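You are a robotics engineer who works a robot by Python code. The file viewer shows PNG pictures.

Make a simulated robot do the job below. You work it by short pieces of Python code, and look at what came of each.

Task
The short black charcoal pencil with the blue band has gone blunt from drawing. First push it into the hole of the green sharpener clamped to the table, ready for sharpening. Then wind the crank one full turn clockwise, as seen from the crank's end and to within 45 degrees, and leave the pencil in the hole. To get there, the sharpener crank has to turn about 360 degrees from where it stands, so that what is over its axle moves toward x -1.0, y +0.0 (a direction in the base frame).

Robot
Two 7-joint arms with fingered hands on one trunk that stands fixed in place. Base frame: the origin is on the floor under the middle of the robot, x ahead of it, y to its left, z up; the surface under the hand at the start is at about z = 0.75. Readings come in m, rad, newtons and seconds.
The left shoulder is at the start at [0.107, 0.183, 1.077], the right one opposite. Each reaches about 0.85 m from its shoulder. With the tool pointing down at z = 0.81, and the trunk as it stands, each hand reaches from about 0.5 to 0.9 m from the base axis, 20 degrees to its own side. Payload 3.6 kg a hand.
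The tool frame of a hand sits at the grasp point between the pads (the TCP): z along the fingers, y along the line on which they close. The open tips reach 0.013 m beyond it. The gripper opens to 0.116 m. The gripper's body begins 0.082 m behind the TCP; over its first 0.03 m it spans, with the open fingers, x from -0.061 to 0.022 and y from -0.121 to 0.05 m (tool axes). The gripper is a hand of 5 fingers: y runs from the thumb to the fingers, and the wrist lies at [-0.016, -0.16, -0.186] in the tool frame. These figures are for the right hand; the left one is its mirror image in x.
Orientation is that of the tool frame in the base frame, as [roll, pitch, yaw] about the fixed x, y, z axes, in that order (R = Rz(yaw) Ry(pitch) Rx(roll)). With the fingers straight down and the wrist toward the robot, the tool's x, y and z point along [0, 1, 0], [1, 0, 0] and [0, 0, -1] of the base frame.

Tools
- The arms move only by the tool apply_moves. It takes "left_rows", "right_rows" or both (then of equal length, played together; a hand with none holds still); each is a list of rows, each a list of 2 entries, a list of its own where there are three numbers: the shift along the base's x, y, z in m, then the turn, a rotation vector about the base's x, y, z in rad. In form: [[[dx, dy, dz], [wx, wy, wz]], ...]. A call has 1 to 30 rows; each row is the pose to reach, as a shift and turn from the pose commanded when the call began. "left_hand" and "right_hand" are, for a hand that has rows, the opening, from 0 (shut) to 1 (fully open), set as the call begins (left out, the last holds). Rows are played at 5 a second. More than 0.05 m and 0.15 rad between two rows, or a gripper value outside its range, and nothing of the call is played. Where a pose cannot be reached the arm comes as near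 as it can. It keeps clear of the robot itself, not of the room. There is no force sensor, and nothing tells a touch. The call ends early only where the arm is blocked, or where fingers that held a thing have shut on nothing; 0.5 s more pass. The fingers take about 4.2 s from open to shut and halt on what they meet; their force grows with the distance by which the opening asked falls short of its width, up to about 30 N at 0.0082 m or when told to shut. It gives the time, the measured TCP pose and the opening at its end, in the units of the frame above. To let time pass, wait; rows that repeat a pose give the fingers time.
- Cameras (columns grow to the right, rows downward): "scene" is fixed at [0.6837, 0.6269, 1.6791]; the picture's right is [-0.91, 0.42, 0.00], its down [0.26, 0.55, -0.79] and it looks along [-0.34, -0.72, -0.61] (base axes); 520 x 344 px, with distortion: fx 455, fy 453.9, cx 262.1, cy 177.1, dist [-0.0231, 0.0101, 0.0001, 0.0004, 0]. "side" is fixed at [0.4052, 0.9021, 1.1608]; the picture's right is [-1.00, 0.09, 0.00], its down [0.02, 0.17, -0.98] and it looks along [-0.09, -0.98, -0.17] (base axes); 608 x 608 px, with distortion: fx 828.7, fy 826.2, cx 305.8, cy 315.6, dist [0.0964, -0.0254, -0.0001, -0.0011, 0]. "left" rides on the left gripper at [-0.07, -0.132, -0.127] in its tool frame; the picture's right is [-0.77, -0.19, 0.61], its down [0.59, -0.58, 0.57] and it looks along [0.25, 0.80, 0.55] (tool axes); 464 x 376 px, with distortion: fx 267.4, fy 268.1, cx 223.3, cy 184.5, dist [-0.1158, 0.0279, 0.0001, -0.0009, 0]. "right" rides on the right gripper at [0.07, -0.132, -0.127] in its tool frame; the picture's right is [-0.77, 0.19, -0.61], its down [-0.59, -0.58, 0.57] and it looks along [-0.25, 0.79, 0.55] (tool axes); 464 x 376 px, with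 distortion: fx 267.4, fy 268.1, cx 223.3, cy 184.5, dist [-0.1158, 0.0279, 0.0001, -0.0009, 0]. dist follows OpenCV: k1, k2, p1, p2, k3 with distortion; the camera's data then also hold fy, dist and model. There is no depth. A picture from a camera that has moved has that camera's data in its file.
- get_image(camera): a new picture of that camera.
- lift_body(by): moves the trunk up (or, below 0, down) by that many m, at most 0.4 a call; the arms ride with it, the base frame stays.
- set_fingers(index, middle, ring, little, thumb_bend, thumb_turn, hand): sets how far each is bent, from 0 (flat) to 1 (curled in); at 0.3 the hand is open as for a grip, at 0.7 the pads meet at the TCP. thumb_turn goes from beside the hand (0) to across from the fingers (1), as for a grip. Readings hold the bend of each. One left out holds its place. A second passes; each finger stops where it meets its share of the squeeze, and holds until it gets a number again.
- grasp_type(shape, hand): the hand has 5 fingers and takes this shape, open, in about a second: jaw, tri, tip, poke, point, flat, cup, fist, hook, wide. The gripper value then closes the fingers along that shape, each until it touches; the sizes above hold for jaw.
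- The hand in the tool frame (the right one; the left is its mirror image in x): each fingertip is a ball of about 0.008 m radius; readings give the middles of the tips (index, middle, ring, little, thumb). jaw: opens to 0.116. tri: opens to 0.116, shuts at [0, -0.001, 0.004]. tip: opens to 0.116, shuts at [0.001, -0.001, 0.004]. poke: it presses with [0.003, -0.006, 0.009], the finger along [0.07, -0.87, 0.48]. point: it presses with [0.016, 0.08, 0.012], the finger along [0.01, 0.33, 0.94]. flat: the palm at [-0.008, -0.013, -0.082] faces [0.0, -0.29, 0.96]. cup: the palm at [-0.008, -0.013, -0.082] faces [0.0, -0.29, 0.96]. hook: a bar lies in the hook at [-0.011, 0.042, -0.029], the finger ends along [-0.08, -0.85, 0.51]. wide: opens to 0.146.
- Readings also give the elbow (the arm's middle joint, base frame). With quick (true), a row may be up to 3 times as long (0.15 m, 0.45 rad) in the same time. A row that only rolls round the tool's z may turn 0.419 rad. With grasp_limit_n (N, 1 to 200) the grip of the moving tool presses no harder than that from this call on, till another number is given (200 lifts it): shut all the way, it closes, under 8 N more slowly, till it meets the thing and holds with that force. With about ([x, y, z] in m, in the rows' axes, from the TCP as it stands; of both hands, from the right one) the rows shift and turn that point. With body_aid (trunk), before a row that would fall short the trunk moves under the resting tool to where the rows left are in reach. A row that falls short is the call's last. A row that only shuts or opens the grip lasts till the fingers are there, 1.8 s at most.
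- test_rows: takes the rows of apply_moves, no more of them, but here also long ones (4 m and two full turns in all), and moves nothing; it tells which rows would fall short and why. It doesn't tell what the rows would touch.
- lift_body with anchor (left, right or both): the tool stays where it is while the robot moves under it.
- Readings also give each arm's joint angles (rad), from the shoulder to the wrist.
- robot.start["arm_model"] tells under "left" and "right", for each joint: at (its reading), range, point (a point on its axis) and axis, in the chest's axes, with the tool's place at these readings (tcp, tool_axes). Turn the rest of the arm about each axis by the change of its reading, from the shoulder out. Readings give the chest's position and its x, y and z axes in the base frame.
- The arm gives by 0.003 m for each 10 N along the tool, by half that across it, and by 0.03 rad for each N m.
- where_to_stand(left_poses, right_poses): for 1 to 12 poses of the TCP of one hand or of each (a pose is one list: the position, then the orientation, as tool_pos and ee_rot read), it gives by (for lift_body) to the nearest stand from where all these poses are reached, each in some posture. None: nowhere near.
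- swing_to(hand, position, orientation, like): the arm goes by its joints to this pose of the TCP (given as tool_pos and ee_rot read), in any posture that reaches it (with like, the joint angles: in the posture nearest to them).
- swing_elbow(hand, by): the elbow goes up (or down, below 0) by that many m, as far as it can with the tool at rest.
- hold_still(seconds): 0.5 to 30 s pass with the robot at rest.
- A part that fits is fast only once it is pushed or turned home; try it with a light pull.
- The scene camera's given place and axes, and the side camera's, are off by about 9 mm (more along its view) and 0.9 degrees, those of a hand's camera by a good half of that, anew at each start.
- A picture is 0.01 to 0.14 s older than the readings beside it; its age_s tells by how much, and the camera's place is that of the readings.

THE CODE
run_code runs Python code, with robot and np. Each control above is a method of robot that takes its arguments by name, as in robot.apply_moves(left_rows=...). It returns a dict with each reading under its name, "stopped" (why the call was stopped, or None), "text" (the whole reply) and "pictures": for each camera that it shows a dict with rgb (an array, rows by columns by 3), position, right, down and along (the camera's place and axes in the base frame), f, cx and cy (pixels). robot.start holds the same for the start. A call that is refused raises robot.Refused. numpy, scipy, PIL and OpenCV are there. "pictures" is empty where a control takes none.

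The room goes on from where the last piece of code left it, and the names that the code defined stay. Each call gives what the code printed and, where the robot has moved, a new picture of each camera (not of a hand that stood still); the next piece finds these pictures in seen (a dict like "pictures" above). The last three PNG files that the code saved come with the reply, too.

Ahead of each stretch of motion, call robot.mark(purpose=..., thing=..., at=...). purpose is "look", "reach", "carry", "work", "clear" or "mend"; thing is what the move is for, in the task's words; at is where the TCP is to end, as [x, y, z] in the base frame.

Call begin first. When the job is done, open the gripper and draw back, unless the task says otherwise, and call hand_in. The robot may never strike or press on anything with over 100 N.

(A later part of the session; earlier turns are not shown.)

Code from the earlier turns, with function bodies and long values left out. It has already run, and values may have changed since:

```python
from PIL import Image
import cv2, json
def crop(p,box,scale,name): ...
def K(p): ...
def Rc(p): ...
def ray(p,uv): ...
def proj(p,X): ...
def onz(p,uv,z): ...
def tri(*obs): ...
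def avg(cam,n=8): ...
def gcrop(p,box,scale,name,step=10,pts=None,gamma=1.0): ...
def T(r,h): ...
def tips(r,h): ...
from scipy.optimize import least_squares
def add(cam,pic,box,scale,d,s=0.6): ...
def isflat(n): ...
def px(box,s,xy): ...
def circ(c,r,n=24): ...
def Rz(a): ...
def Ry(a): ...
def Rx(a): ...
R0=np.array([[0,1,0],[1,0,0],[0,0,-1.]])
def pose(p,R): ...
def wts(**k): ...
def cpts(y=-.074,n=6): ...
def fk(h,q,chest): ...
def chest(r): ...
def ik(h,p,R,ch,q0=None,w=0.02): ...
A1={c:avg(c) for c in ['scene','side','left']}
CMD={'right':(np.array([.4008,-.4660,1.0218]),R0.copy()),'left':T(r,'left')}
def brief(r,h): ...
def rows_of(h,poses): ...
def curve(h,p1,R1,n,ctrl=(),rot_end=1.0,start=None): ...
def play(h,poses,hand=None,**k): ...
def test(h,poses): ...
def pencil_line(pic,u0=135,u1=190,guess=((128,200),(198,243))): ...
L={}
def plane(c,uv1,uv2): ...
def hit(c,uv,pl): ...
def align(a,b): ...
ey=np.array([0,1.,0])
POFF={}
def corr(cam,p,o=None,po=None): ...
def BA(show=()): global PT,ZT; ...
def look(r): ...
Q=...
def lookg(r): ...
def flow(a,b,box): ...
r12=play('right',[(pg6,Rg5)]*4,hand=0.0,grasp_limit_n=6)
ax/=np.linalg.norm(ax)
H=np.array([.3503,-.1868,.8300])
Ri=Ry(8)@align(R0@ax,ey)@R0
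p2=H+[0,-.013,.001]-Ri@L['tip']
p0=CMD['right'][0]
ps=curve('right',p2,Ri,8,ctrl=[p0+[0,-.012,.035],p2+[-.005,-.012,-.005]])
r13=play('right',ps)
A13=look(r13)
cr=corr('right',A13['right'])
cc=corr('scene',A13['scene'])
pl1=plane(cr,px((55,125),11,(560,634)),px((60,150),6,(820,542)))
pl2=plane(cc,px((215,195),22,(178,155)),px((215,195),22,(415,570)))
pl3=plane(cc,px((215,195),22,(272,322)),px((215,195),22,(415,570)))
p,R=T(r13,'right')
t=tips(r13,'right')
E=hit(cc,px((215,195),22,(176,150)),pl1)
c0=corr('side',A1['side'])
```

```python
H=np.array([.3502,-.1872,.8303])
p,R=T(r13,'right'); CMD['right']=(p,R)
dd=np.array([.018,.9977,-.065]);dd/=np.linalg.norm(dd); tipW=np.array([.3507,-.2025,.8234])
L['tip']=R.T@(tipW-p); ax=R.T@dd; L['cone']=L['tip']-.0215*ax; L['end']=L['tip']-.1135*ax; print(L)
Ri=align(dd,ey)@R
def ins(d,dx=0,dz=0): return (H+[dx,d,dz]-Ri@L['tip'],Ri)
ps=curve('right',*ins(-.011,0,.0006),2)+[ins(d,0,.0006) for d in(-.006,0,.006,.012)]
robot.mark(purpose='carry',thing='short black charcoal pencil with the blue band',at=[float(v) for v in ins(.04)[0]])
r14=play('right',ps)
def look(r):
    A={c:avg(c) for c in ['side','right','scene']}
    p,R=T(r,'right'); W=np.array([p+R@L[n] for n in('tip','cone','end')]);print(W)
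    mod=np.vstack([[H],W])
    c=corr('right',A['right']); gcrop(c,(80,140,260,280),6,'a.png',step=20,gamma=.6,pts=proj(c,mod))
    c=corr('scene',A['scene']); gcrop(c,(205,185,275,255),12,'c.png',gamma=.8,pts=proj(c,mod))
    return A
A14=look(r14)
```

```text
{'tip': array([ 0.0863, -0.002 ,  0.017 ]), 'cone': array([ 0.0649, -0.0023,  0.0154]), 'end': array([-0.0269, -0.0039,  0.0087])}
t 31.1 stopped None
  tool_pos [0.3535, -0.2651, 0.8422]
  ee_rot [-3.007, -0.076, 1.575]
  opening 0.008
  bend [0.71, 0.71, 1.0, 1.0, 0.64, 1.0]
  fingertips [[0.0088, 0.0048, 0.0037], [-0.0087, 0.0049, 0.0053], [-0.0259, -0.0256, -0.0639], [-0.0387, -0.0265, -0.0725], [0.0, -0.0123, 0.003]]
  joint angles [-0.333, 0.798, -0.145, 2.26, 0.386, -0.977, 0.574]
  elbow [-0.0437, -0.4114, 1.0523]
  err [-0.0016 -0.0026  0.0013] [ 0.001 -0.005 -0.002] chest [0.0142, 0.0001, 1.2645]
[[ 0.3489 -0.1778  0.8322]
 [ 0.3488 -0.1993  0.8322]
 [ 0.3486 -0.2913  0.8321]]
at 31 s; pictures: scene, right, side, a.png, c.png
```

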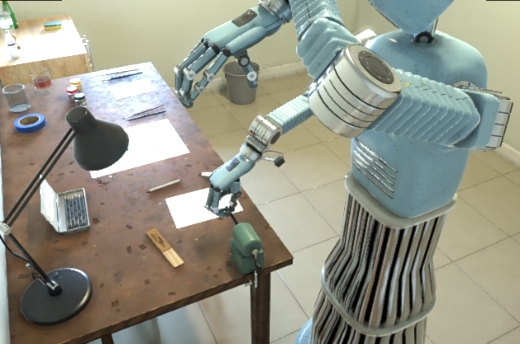

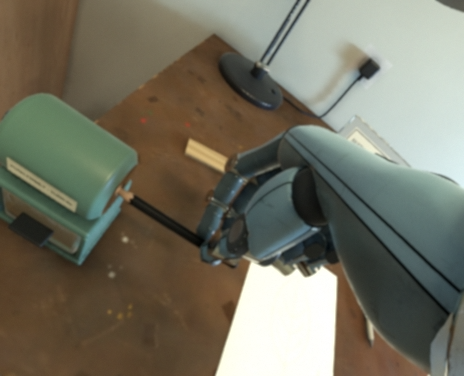

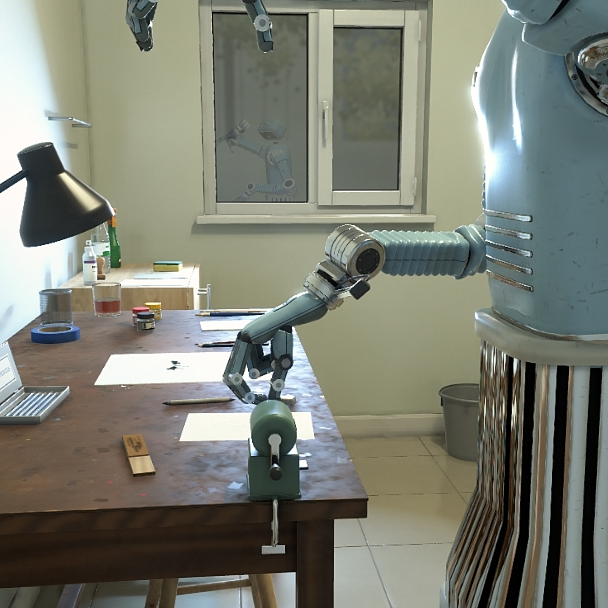

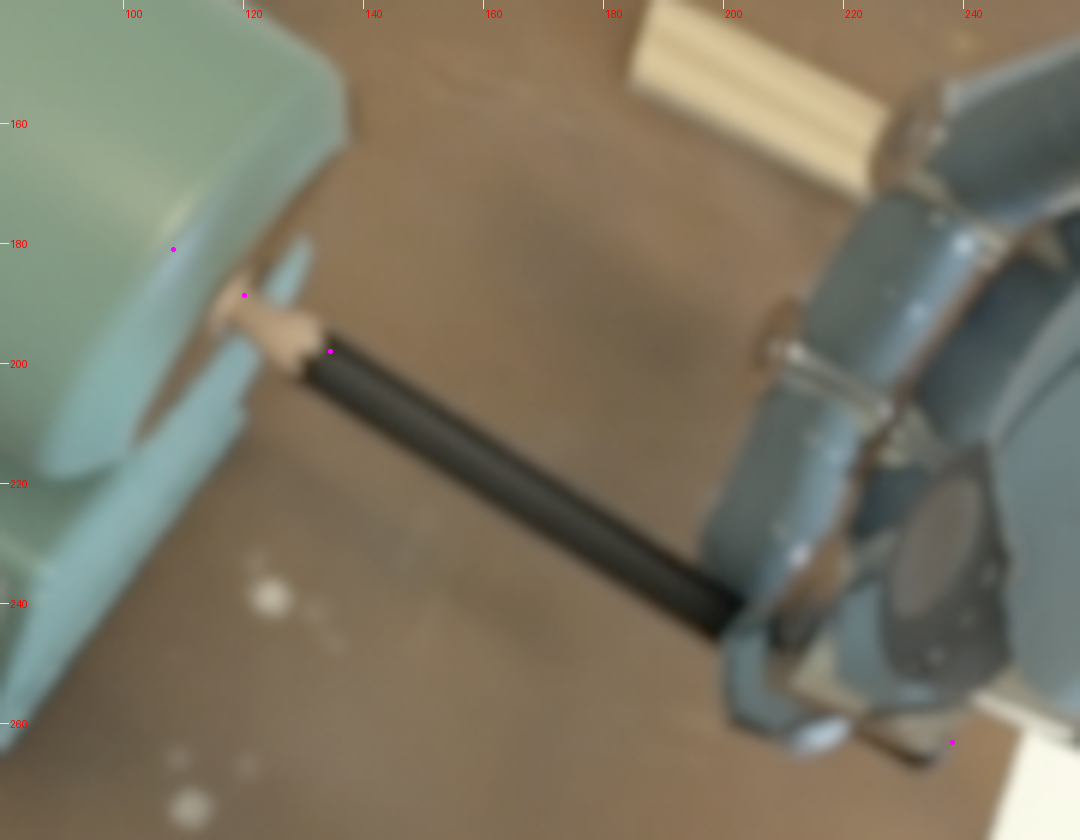

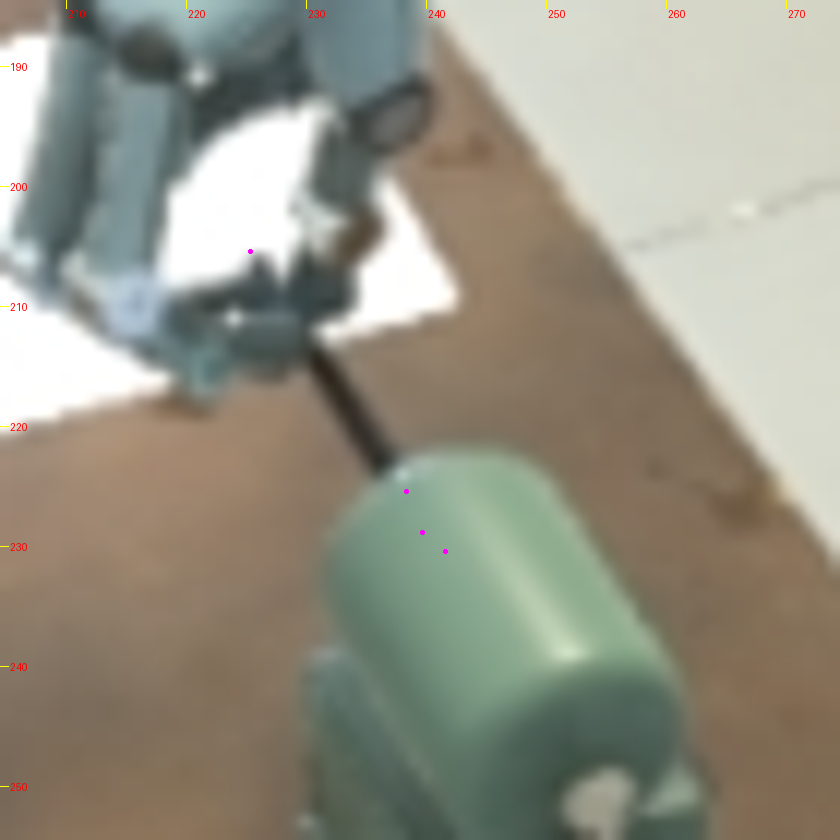

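```python
robot.mark(purpose='work',thing='push the pencil into the hole of the green sharpener',at=[float(v) for v in ins(.04)[0]])
r15=play('right',[ins(d,.0008,-.0005) for d in(.017,.023,.029,.035,.040)])
A15=look(r15)
```

```text
t 32.5 stopped None
  tool_pos [0.3548, -0.2356, 0.8411]
  ee_rot [-3.007, -0.078, 1.575]
  opening 0.0085
  bend [0.71, 0.71, 1.0, 1.0, 0.64, 1.0]
  fingertips [[0.0088, 0.0048, 0.0037], [-0.011, 0.0049, 0.0033], [-0.0264, -0.0255, -0.0652], [-0.0387, -0.0265, -0.0725], [0.0, -0.0123, 0.003]]
  joint angles [-0.29, 0.742, -0.216, 2.293, 0.293, -1.049, 0.614]
  elbow [-0.0374, -0.3964, 1.0365]
  err [-0.0011 -0.0011  0.0013] [ 0.003 -0.005 -0.002] chest [0.0149, -0.0005, 1.2627]
[[ 0.3502 -0.1483  0.8313]
 [ 0.3501 -0.1698  0.8312]
 [ 0.3499 -0.2618  0.831 ]]
at 32 s; pictures: scene, right, side, a.png, c.png
```

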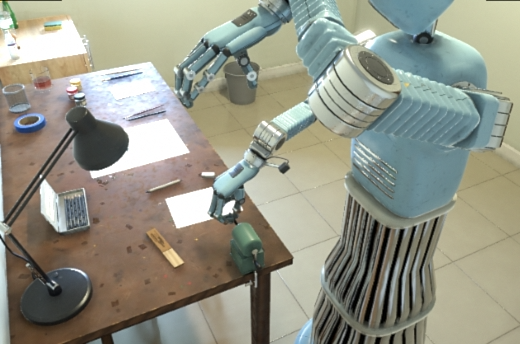

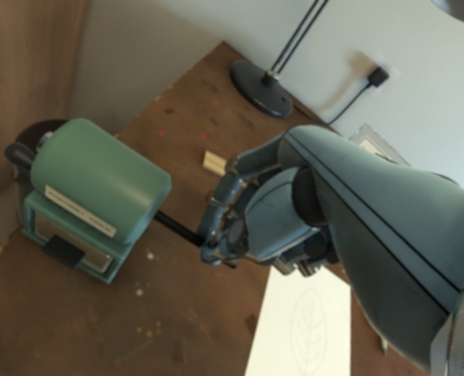

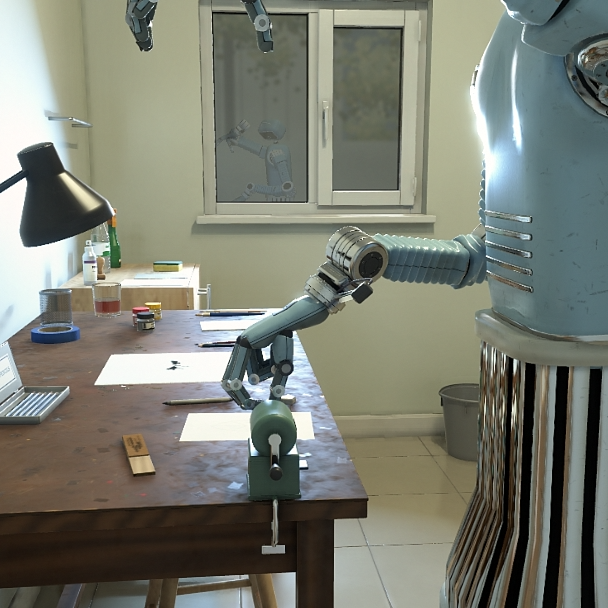

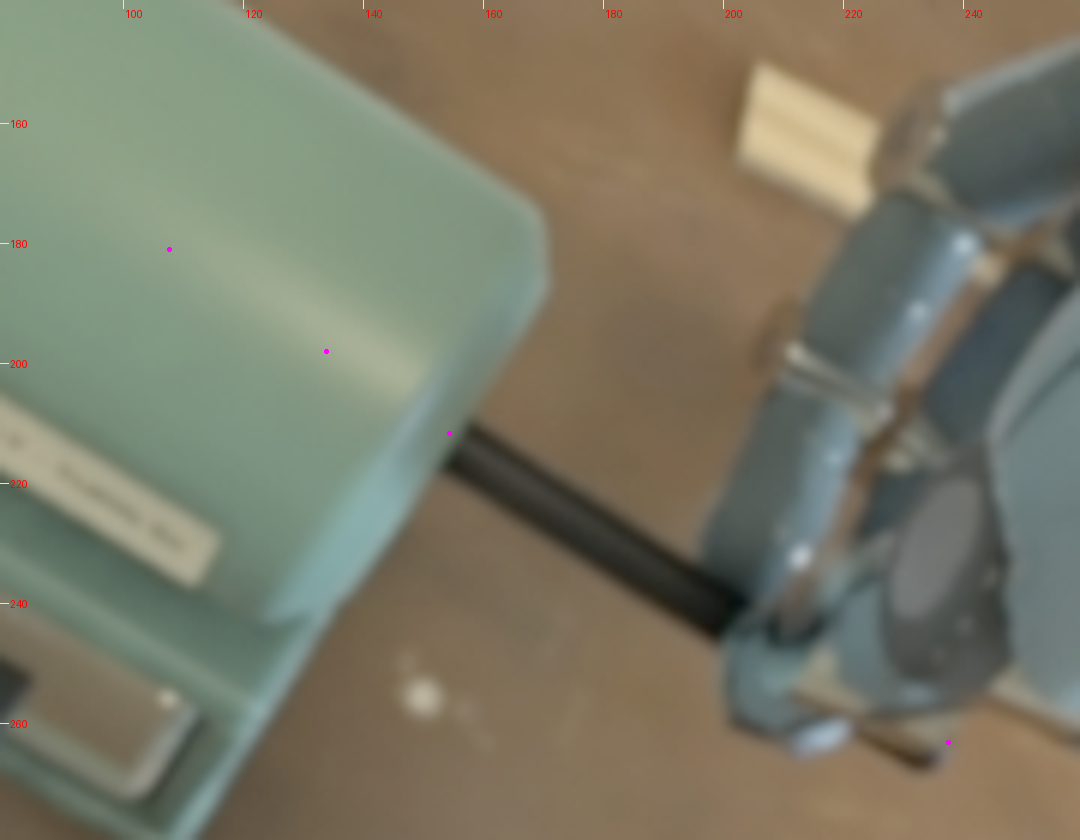

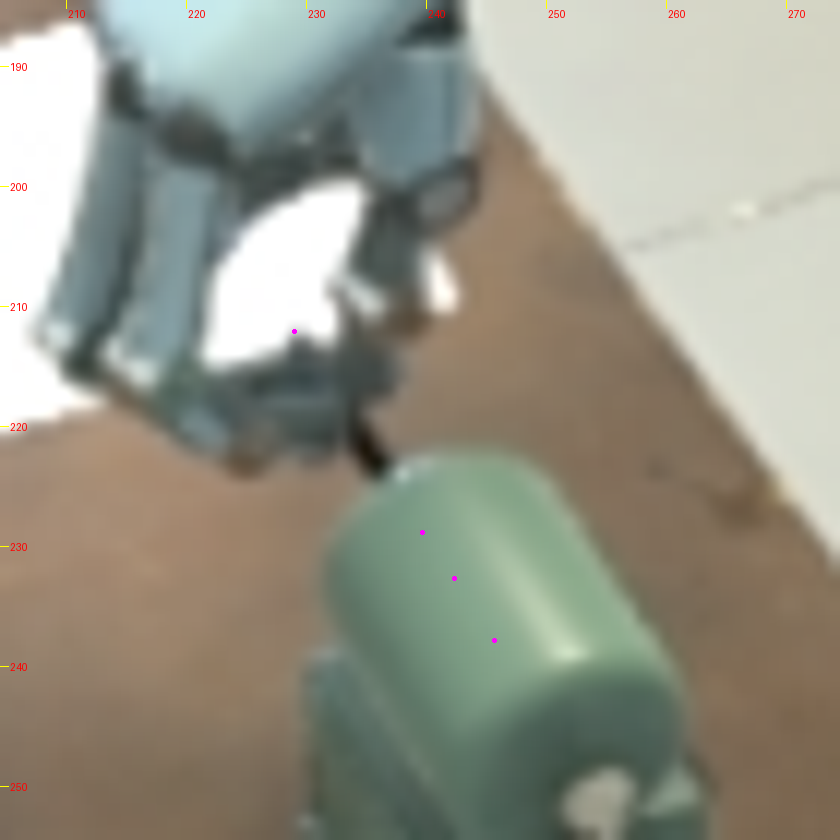

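```python
robot.mark(purpose='work',thing='push the pencil into the hole of the green sharpener',at=[float(v) for v in ins(.054)[0]])
r16=play('right',[ins(d,.0008,-.0008) for d in(.044,.048,.051,.054)])
A16=look(r16)
print(flow(A15['right'],A16['right'],(226,260,240,272)))
```

```text
t 33.7 stopped None
  tool_pos [0.3555, -0.2207, 0.8412]
  ee_rot [-3.007, -0.078, 1.577]
  opening 0.0082
  bend [0.71, 0.71, 1.0, 1.0, 0.64, 1.0]
  fingertips [[0.0083, 0.004, 0.0035], [-0.011, 0.0049, 0.0033], [-0.0267, -0.0254, -0.0615], [-0.0374, -0.0276, -0.0692], [0.0003, -0.011, 0.0027]]
  joint angles [-0.274, 0.709, -0.246, 2.306, 0.253, -1.084, 0.621]
  elbow [-0.0312, -0.3899, 1.0253]
  err [-0.0004 -0.0002  0.0017] [ 0.003 -0.005 -0.   ] chest [0.0147, -0.0007, 1.2627]
[[ 0.3507 -0.1334  0.8314]
 [ 0.3507 -0.1549  0.8313]
 [ 0.3507 -0.2469  0.8311]]
(array([-0.57,  2.32]), 0.629)
at 34 s; pictures: scene, right, side, a.png, c.png
```

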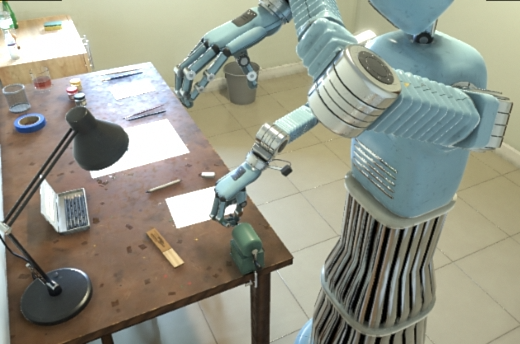

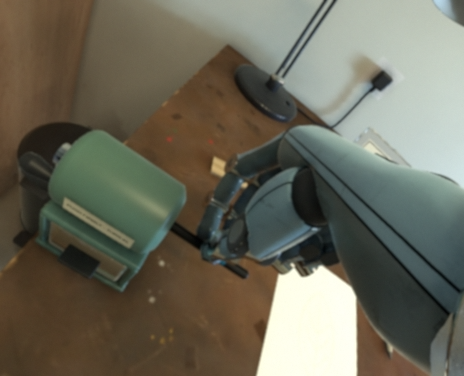

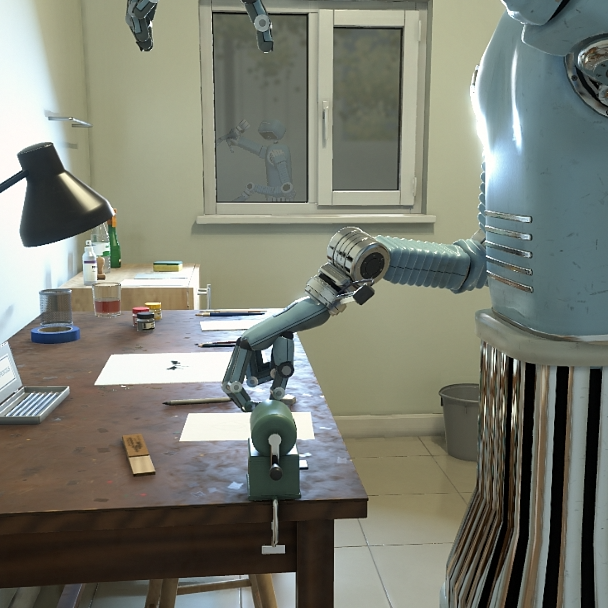

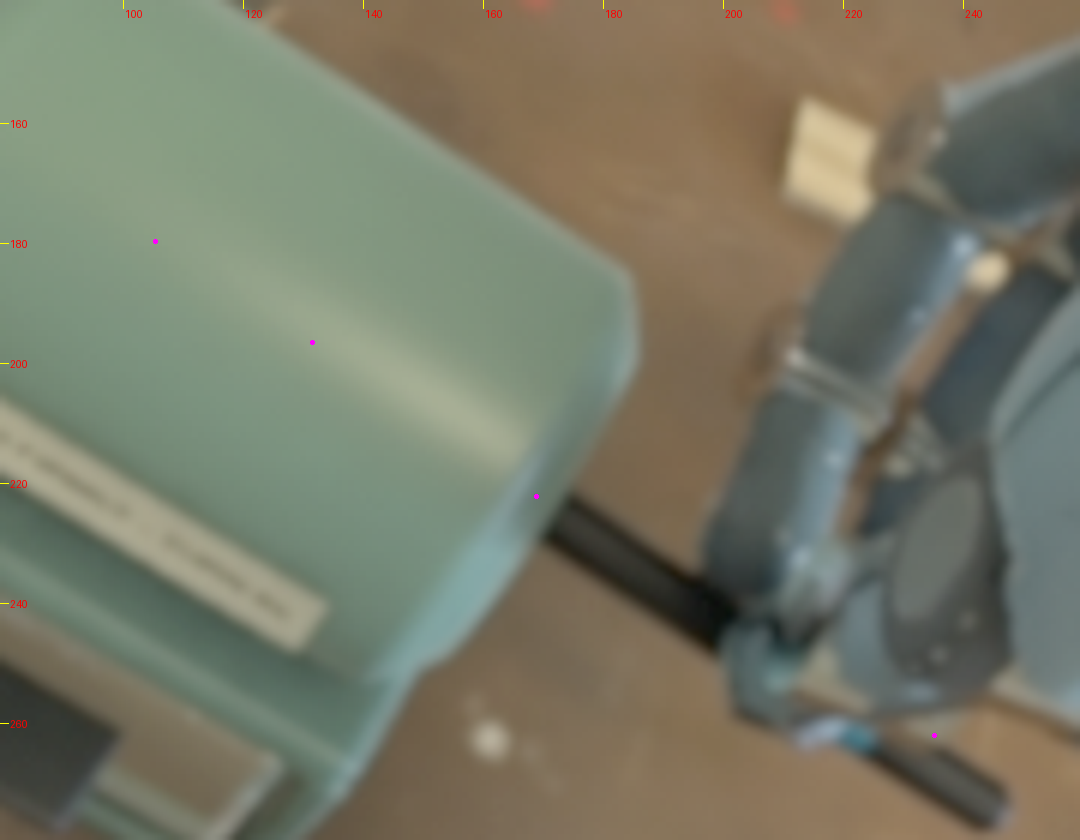

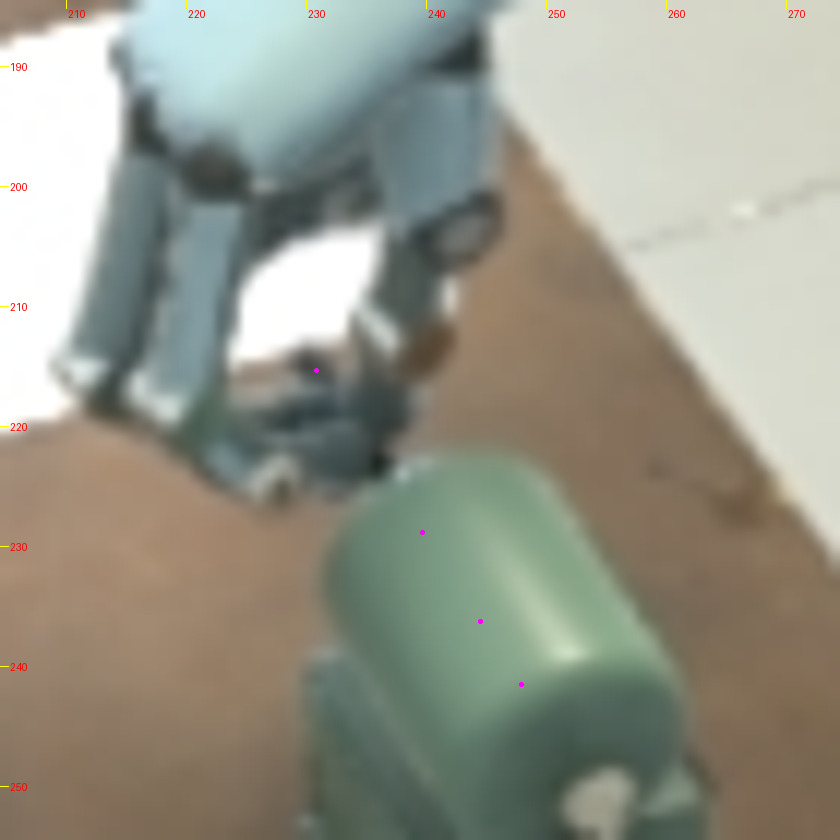

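```python
def onx(c,uv,x):
    o,d=ray(c,uv); return o+d*(x-o[0])/d[0]
print('end before',onx(corr('right',A15['right']),px((80,140),6,(936,755)),.3502),'end now',onx(corr('right',A16['right']),px((80,140),6,(1000,812)),.3502))
p,R=T(r16,'right'); CMD['right']=(np.array([.3553,-.2210,.8411]),R)
Rd=Ry(8)@R0
gp=np.array([0,-.002,.003])
pd=np.array([.3502,-.233,.8285])-Rd@gp; print(pd)
robot.mark(purpose='reach',thing='rear of the pencil, to push it home firmly',at=[float(v) for v in pd])
r17=play('right',[CMD['right']]*2+curve('right',pd,Rd,3),hand=.2)
A17=look(r17)
```

```text
end before [ 0.3502 -0.2628  0.8265] end now [ 0.3502 -0.2627  0.8243]
[ 0.3526 -0.233   0.8312]
t 35.8 stopped None
  tool_pos [0.3531, -0.2331, 0.8294]
  ee_rot [-2.993, -0.005, 1.575]
  opening 0.0232
  bend [0.62, 0.62, 0.95, 0.96, 0.61, 1.0]
  fingertips [[0.0098, 0.0194, 0.0037], [-0.0099, 0.0192, 0.005], [-0.0251, -0.0257, -0.0522], [-0.0372, -0.0284, -0.0598], [0.0008, -0.0198, 0.0044]]
  joint angles [-0.271, 0.703, -0.269, 2.29, 0.185, -1.112, 0.609]
  elbow [-0.0328, -0.3866, 1.025]
  err [ 0.0005 -0.0001 -0.0018] [0.005 0.009 0.004] chest [0.0148, -0.0006, 1.2627]
[[ 0.3483 -0.1467  0.8133]
 [ 0.3482 -0.1682  0.8148]
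 [ 0.3481 -0.26    0.8213]]
at 36 s; pictures: scene, right, side, a.png, c.png
```

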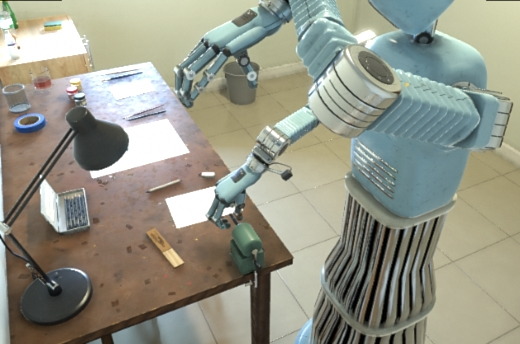

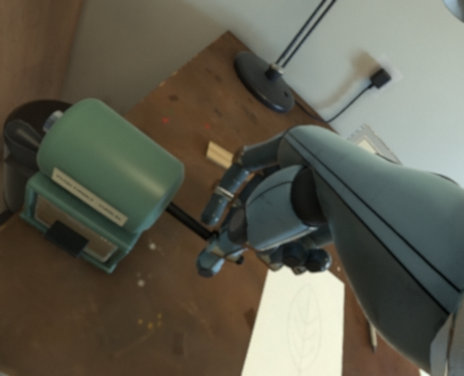

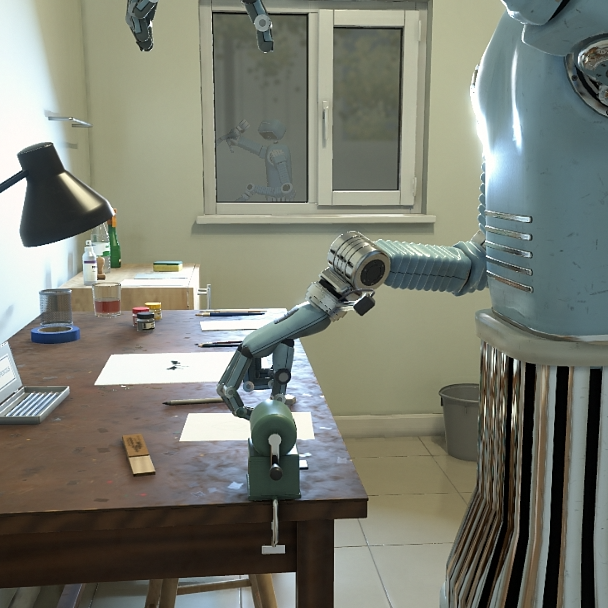

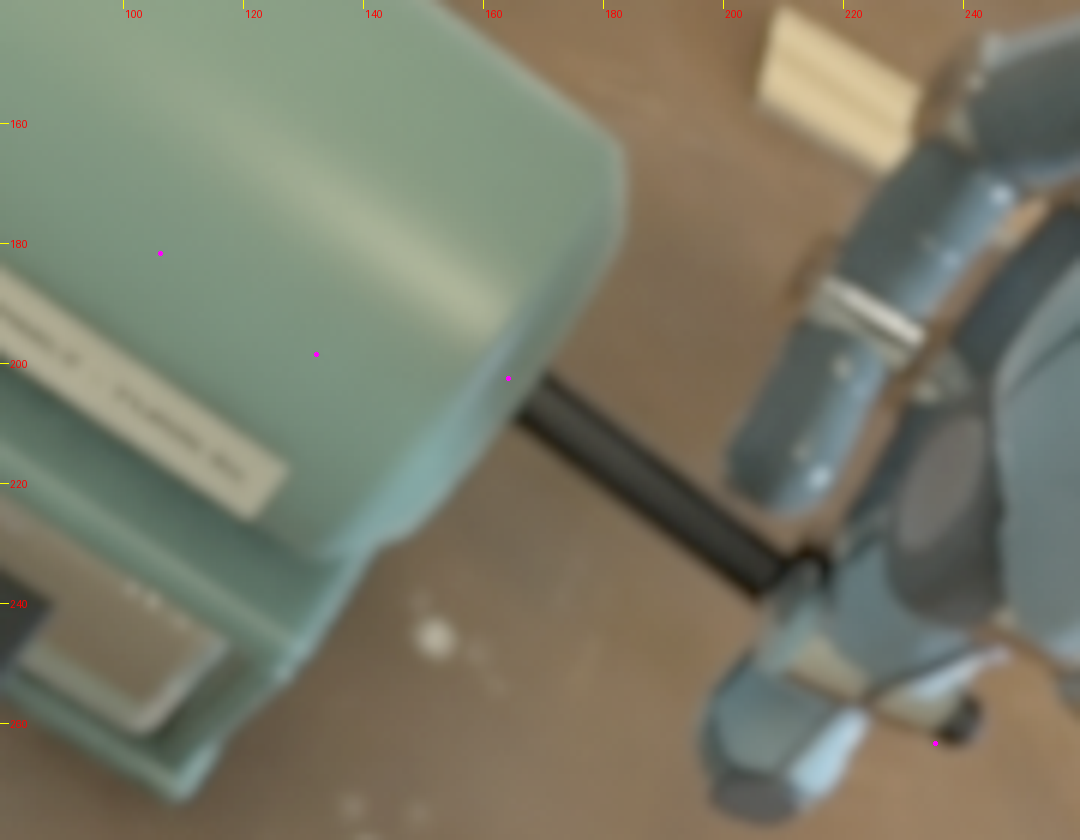

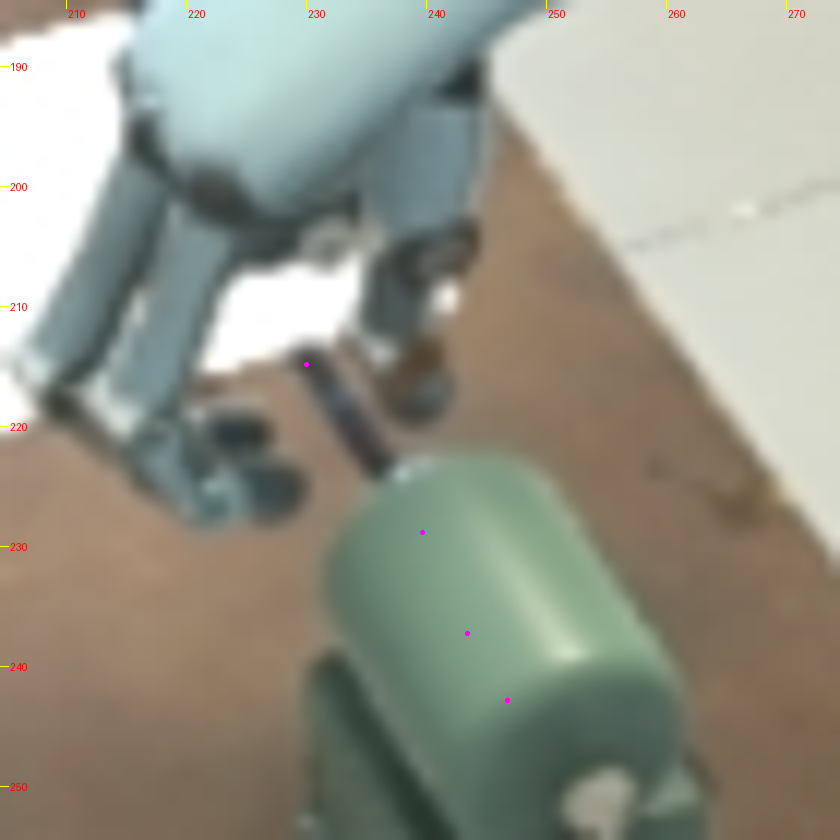

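```python
KEEP=[]
def refine(pic,cam='right',names=('w2','w3','y4','y5','y6','r1','r2'),verbose=True):
    KEEP.append(pic); a=pic['rgb'].astype(np.float32); obs=[]
    c=corr(cam,pic,po=np.zeros(6))
    for n in names:
        ch={'w':a.mean(2),'y':(a[...,0]+a[...,1])/2-a[...,2]*.8,'r':a[...,0]-a[...,1]}[n[0]]
        g=cv2.GaussianBlur(ch,(0,0),1.6)-cv2.GaussianBlur(ch,(0,0),4)
        u0,v0=proj(c,PT[n])[0].round().astype(int)
        if not(8<u0<456 and 8<v0<368): continue
        w=g[v0-4:v0+5,u0-4:u0+5]; j,i=np.unravel_index(w.argmax(),w.shape)
        if min(i,j)==0 or max(i,j)==8 or w.max()<3: continue
        du=(w[j,i-1]-w[j,i+1])/(2*(w[j,i-1]-2*w[j,i]+w[j,i+1]));dv=(w[j-1,i]-w[j+1,i])/(2*(w[j-1,i]-2*w[j,i]+w[j+1,i]))
        obs.append((n,np.array([u0-4+i+du,v0-4+j+dv])))
    X=np.array([PT[n] for n,_ in obs]);U=np.array([v for _,v in obs])
    f=lambda po:np.r_[((proj(corr(cam,pic,po=po),X)-U)/.3).ravel(),po/np.array([.0008]*3+[.002]*3)]
    s=least_squares(f,np.zeros(6),loss='soft_l1',x_scale=.001); POFF[id(pic)]=s.x
    if verbose: print(len(obs),'spots',s.x.round(4),'rms',np.sqrt(((proj(corr(cam,pic),X)-U)**2).mean()).round(2))
    return corr(cam,pic)
cr=refine(A17['right']);cc=corr('scene',A17['scene'])
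p,R=T(r17,'right')
pl1=plane(cr,px((80,140),6,(535,398)),px((80,140),6,(770,578)))
pl2=plane(cc,px((205,185),12,(307,358)),px((205,185),12,(378,465)))
dd=np.cross(pl1[1],pl2[1]);dd/=np.linalg.norm(dd)*np.sign(dd[1]);print(dd)
for xy in [(535,398),(770,578),(968,722)]:
    X=hit(cr,px((80,140),6,xy),pl2); print(X,R.T@(X-p))
print('end15',onx(refine(A15['right']),px((80,140),6,(936,755)),.3502),'end16',onx(refine(A16['right']),px((80,140),6,(1000,812)),.3502))
print(tips(r17,'right'))
gcrop(cr,(160,190,260,280),10,'a.png',gamma=.6,pts=proj(cr,tips(r17,'right')))
gcrop(cc,(215,200,255,235),22,'c.png',gamma=.8,pts=proj(cc,np.vstack([tips(r17,'right'),[H+[0,-y,0] for y in np.arange(0,.08,.01)]])))
```

```text
7 spots [-0.0001  0.     -0.0001 -0.0006  0.0006  0.0007] rms 0.09
[0.0132 0.9986 0.051 ]
[ 0.3502 -0.1908  0.8302] [ 0.0423 -0.0028 -0.0002]
[ 0.3497 -0.227   0.8283] [ 0.0061 -0.0032  0.0016]
[ 0.3495 -0.26    0.8273] [-0.0269 -0.0034  0.0025]
7 spots [ 0.0003 -0.0006  0.0001 -0.0025 -0.0001  0.0006] rms 0.07
7 spots [-0.0001 -0.0005  0.     -0.0016 -0.0001 -0.0004] rms 0.08
end15 [ 0.3502 -0.2618  0.8286] end16 [ 0.3502 -0.2617  0.8256]
[[ 0.3717 -0.2232  0.8229]
 [ 0.3714 -0.2429  0.8216]
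 [ 0.3355 -0.2586  0.8847]
 [ 0.334  -0.2707  0.8926]
 [ 0.3329 -0.2324  0.828 ]]
at 36 s; pictures: a.png, c.png
```

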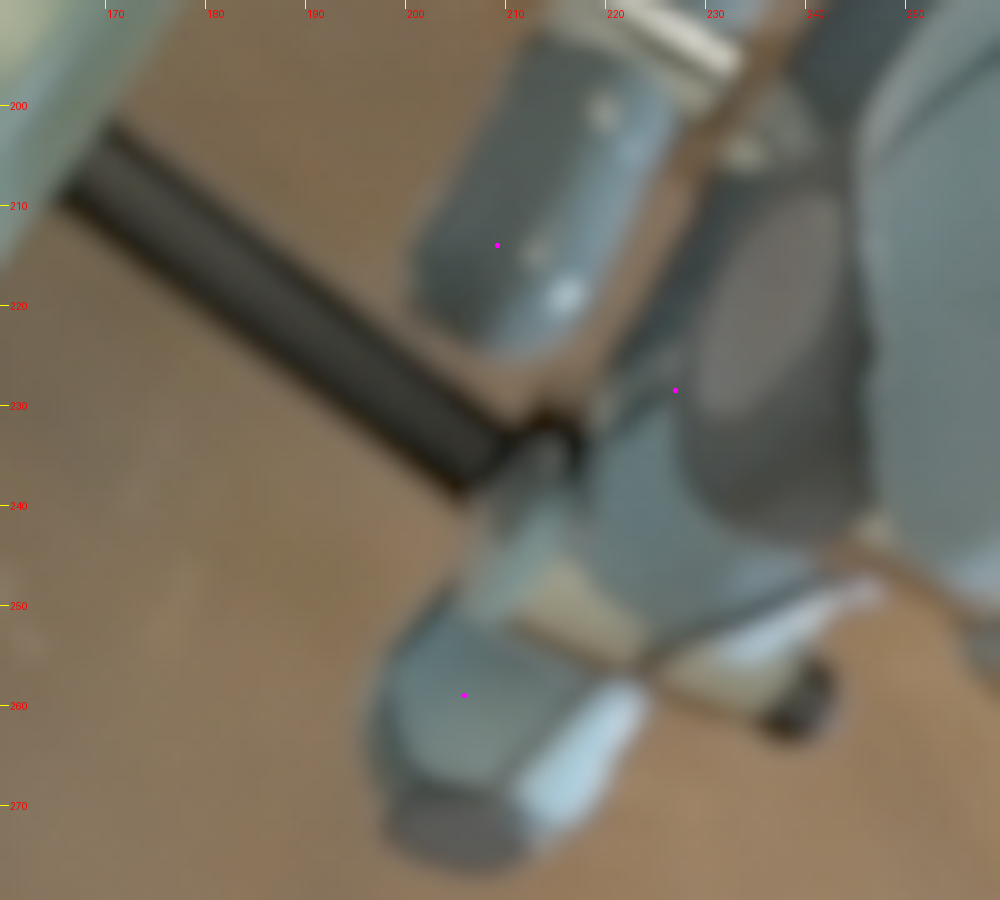

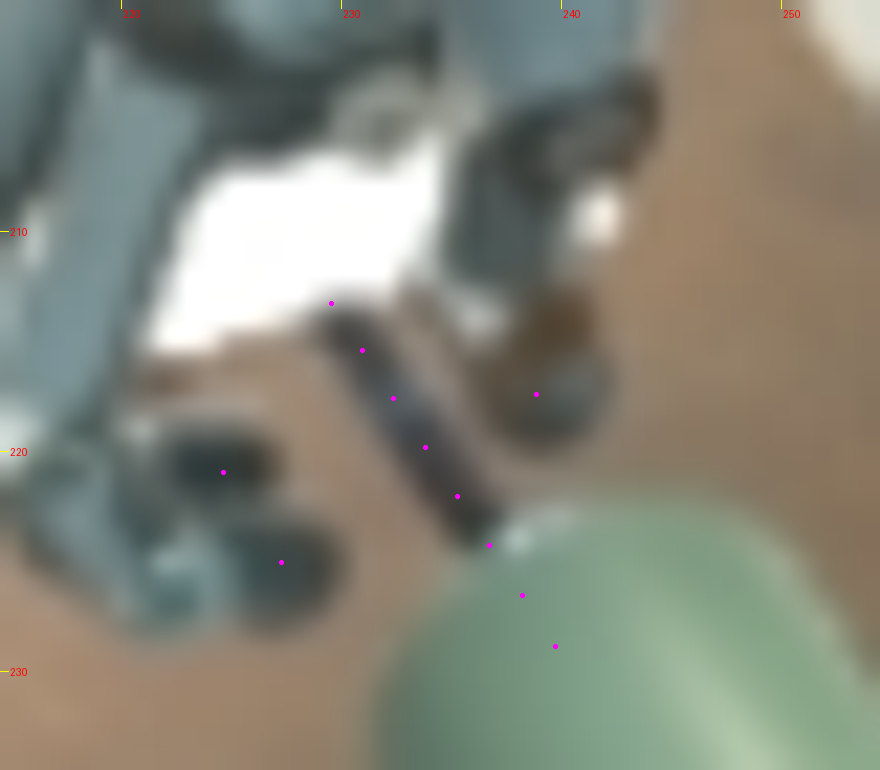

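```python
p,R=T(r17,'right'); CMD['right']=(p,CMD['right'][1])
pd=p+[-.0005,0,.002]
r18=play('right',[(pd,Rd)]*6,hand=0.0,grasp_limit_n=22)
A18=look(r18)
```

```text
t 37.5 stopped None
  tool_pos [0.3525, -0.2323, 0.8322]
  ee_rot [-2.993, -0.005, 1.575]
  opening 0.0032
  bend [0.71, 0.71, 0.98, 1.0, 0.66, 1.0]
  fingertips [[0.0088, 0.0051, 0.004], [-0.0099, 0.0053, 0.0041], [-0.0264, -0.0274, -0.0581], [-0.0379, -0.0281, -0.0656], [-0.0003, -0.0134, 0.0034]]
  joint angles [-0.271, 0.703, -0.269, 2.295, 0.185, -1.119, 0.609]
  elbow [-0.0328, -0.3866, 1.025]
  err [-0.0001  0.0008  0.0008] [0.005 0.009 0.004] chest [0.0149, -0.0006, 1.2627]
[[ 0.3477 -0.1459  0.8161]
 [ 0.3476 -0.1674  0.8176]
 [ 0.3475 -0.2592  0.8241]]
at 37 s; pictures: scene, right, side, a.png, c.png
```

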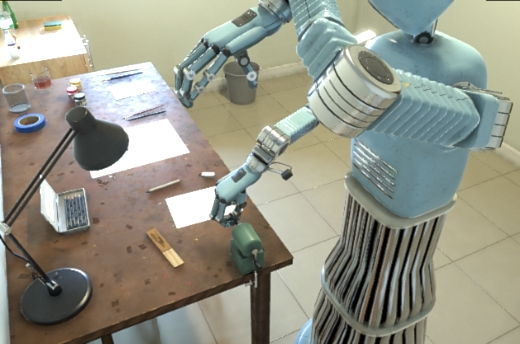

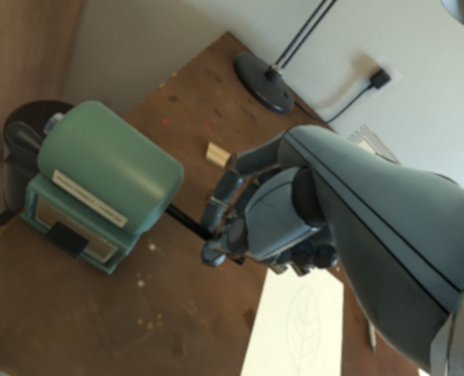

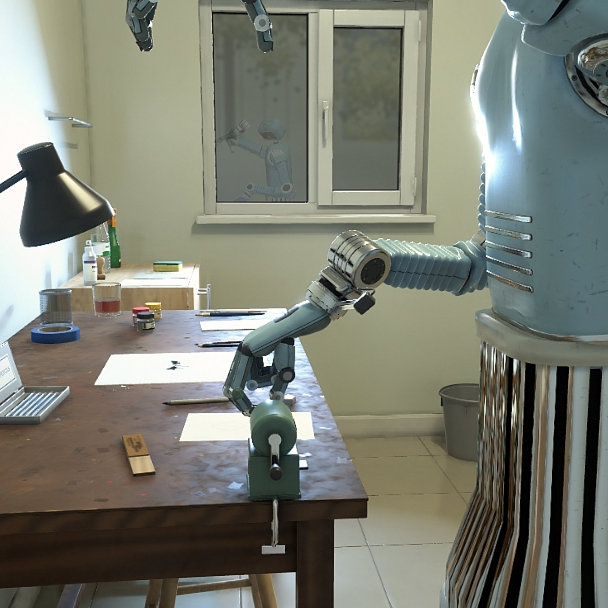

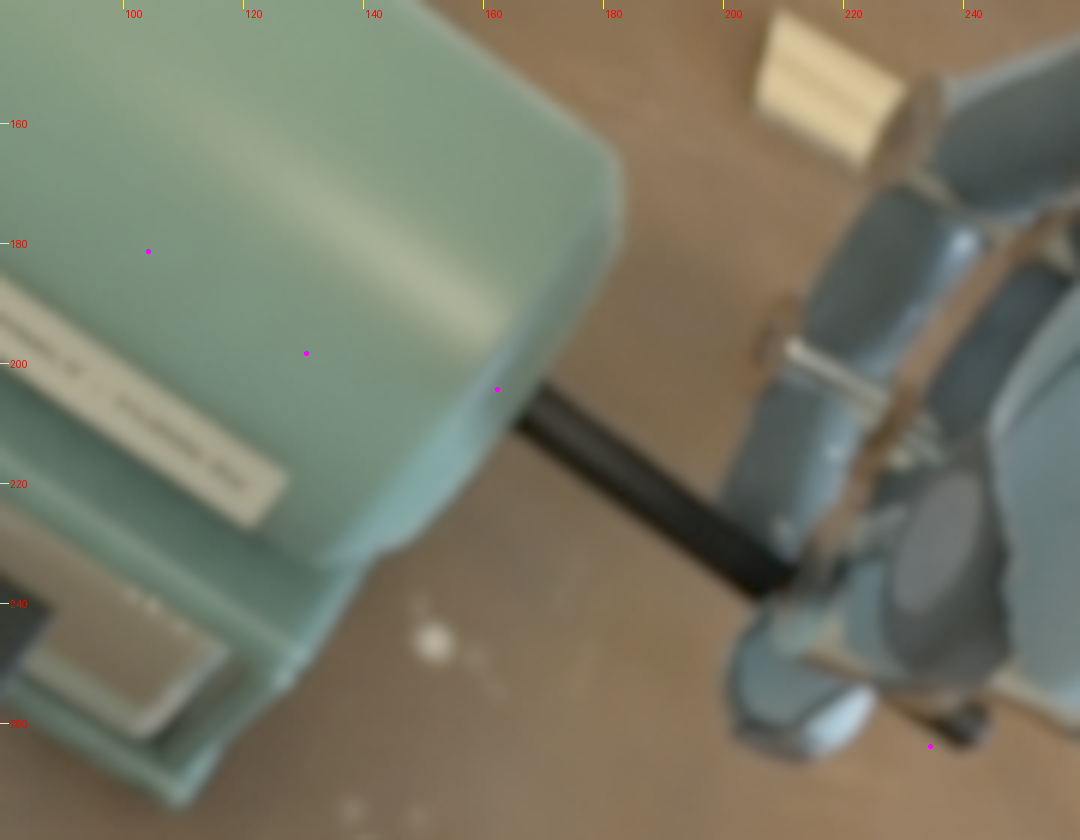

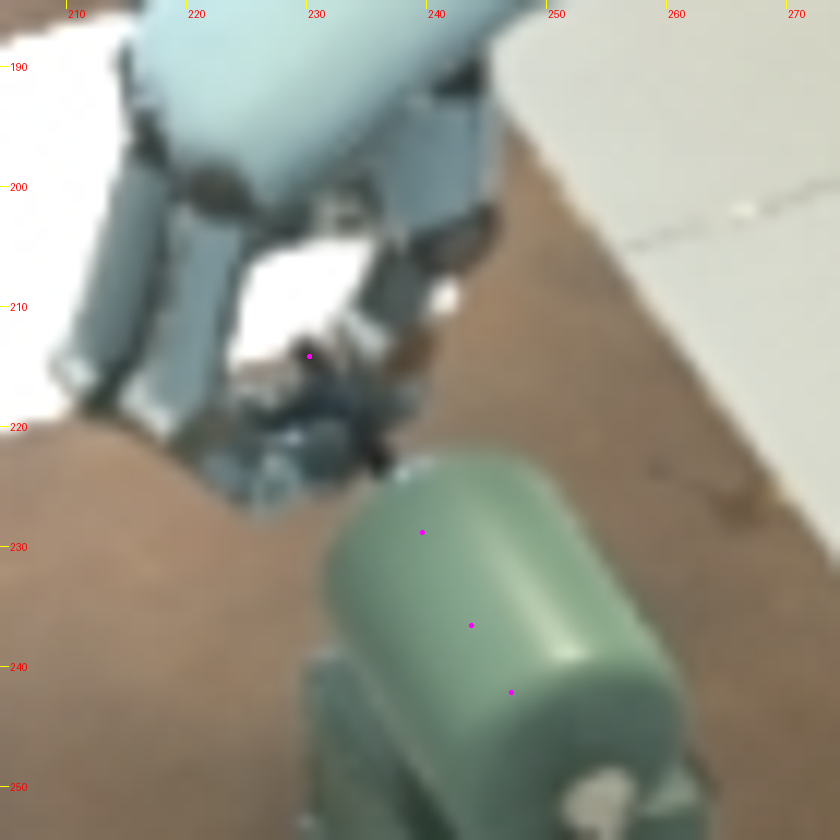

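```python
print('end18',onx(refine(A18['right']),px((80,140),6,(977,727)),.3498))
p0=CMD['right'][0]
robot.mark(purpose='work',thing='push the pencil home in the sharpener',at=[float(v) for v in p0+[0,.007,0]])
r19=play('right',[(p0+[0,d,0],Rd) for d in(.002,.004,.006,.007)])
A19=look(r19)
```

```text
7 spots [-0.0007  0.0001 -0.0009 -0.0005  0.0016  0.0002] rms 0.09
end18 [ 0.3498 -0.2612  0.8287]
t 38.7 stopped None
  tool_pos [0.3514, -0.2304, 0.8317]
  ee_rot [-2.995, 0.004, 1.565]
  opening 0.003
  bend [0.71, 0.71, 1.0, 1.0, 0.64, 1.0]
  fingertips [[0.009, 0.0051, 0.0046], [-0.0086, 0.0049, 0.0048], [-0.0254, -0.0247, -0.0643], [-0.0373, -0.027, -0.0724], [-0.0014, -0.0125, 0.0031]]
  joint angles [-0.267, 0.688, -0.279, 2.3, 0.157, -1.136, 0.613]
  elbow [-0.0369, -0.3833, 1.0239]
  err [-0.0012 -0.0043  0.0003] [-0.004  0.007 -0.006] chest [0.0139, -0.0019, 1.264]
[[ 0.3475 -0.1441  0.8148]
 [ 0.3472 -0.1656  0.8165]
 [ 0.3462 -0.2573  0.8238]]
at 39 s; pictures: scene, side, a.png, c.png
```

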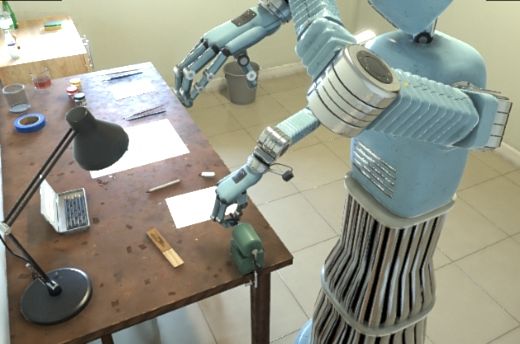

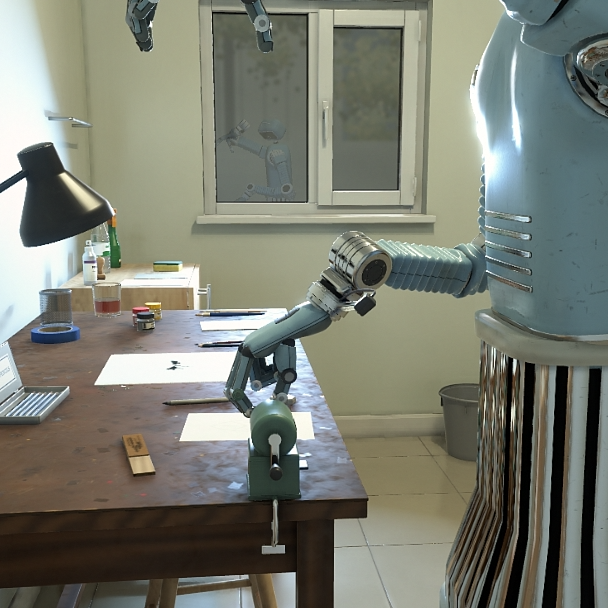

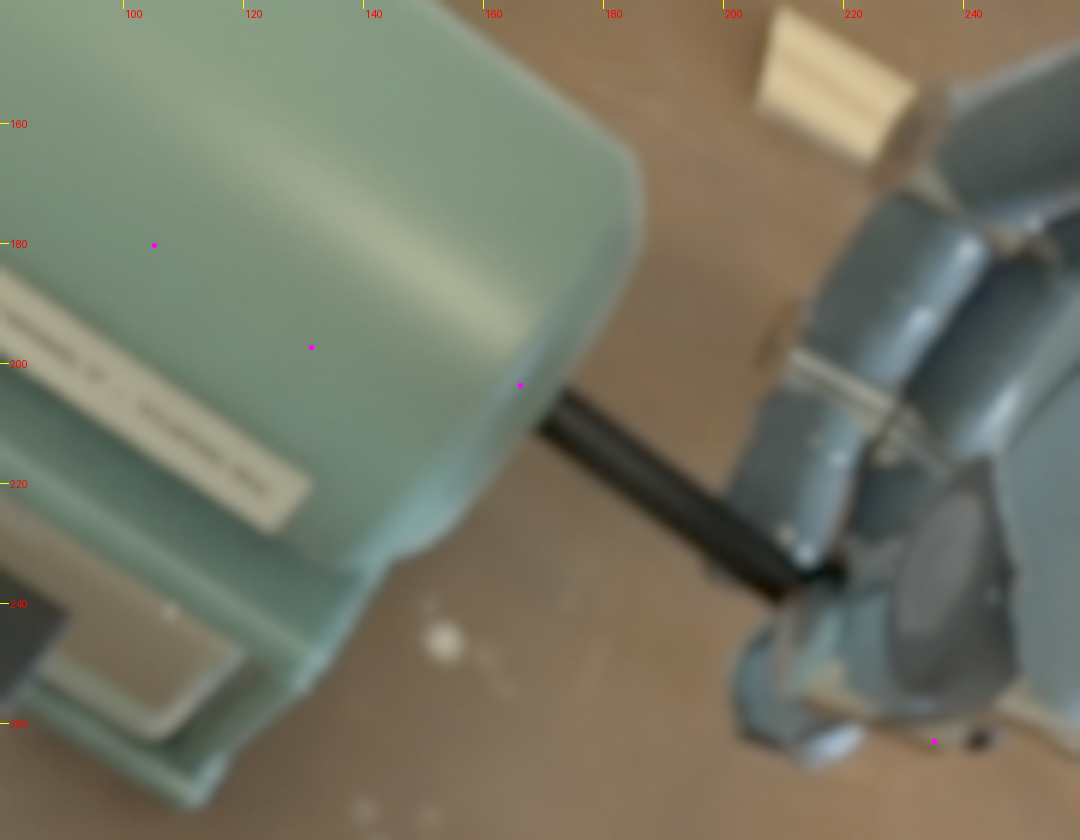

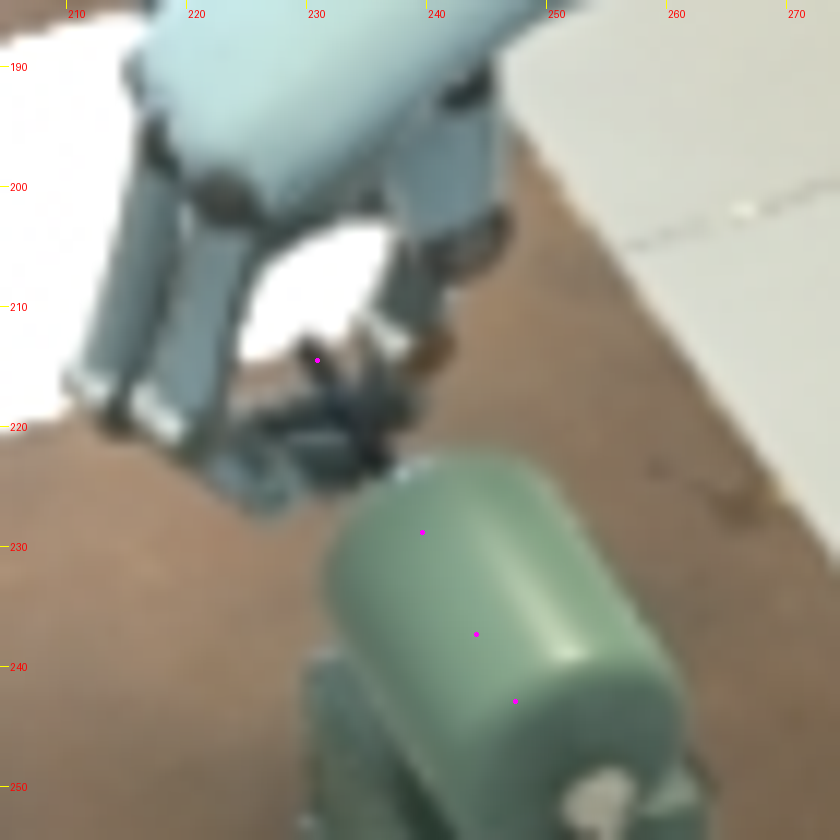

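```python
cr=refine(A19['right'])
def strip(As,box,scale,name,cam='right',gamma=.6,pts=None):
    ims=[]
    for A in As:
        c=corr(cam,A[cam]); gcrop(c,box,scale,'/tmp/t_.png',gamma=gamma,pts=None if pts is None else proj(c,pts)); ims.append(np.array(Image.open('/tmp/t_.png')))
    Image.fromarray(np.hstack(ims)).save(name)
ref=np.array([[.3500,y,.8295] for y in(-.25,-.255,-.26,-.265)])
strip([A17,A18,A19],(222,245,256,275),14,'a.png',pts=ref)
strip([A17,A18,A19],(220,205,242,228),20,'b.png',cam='scene',pts=ref)
```

```text
7 spots [-0.0004 -0.0004 -0.0003 -0.0017  0.0006 -0.0003] rms 0.1
at 39 s; pictures: a.png, t_.png, b.png
```

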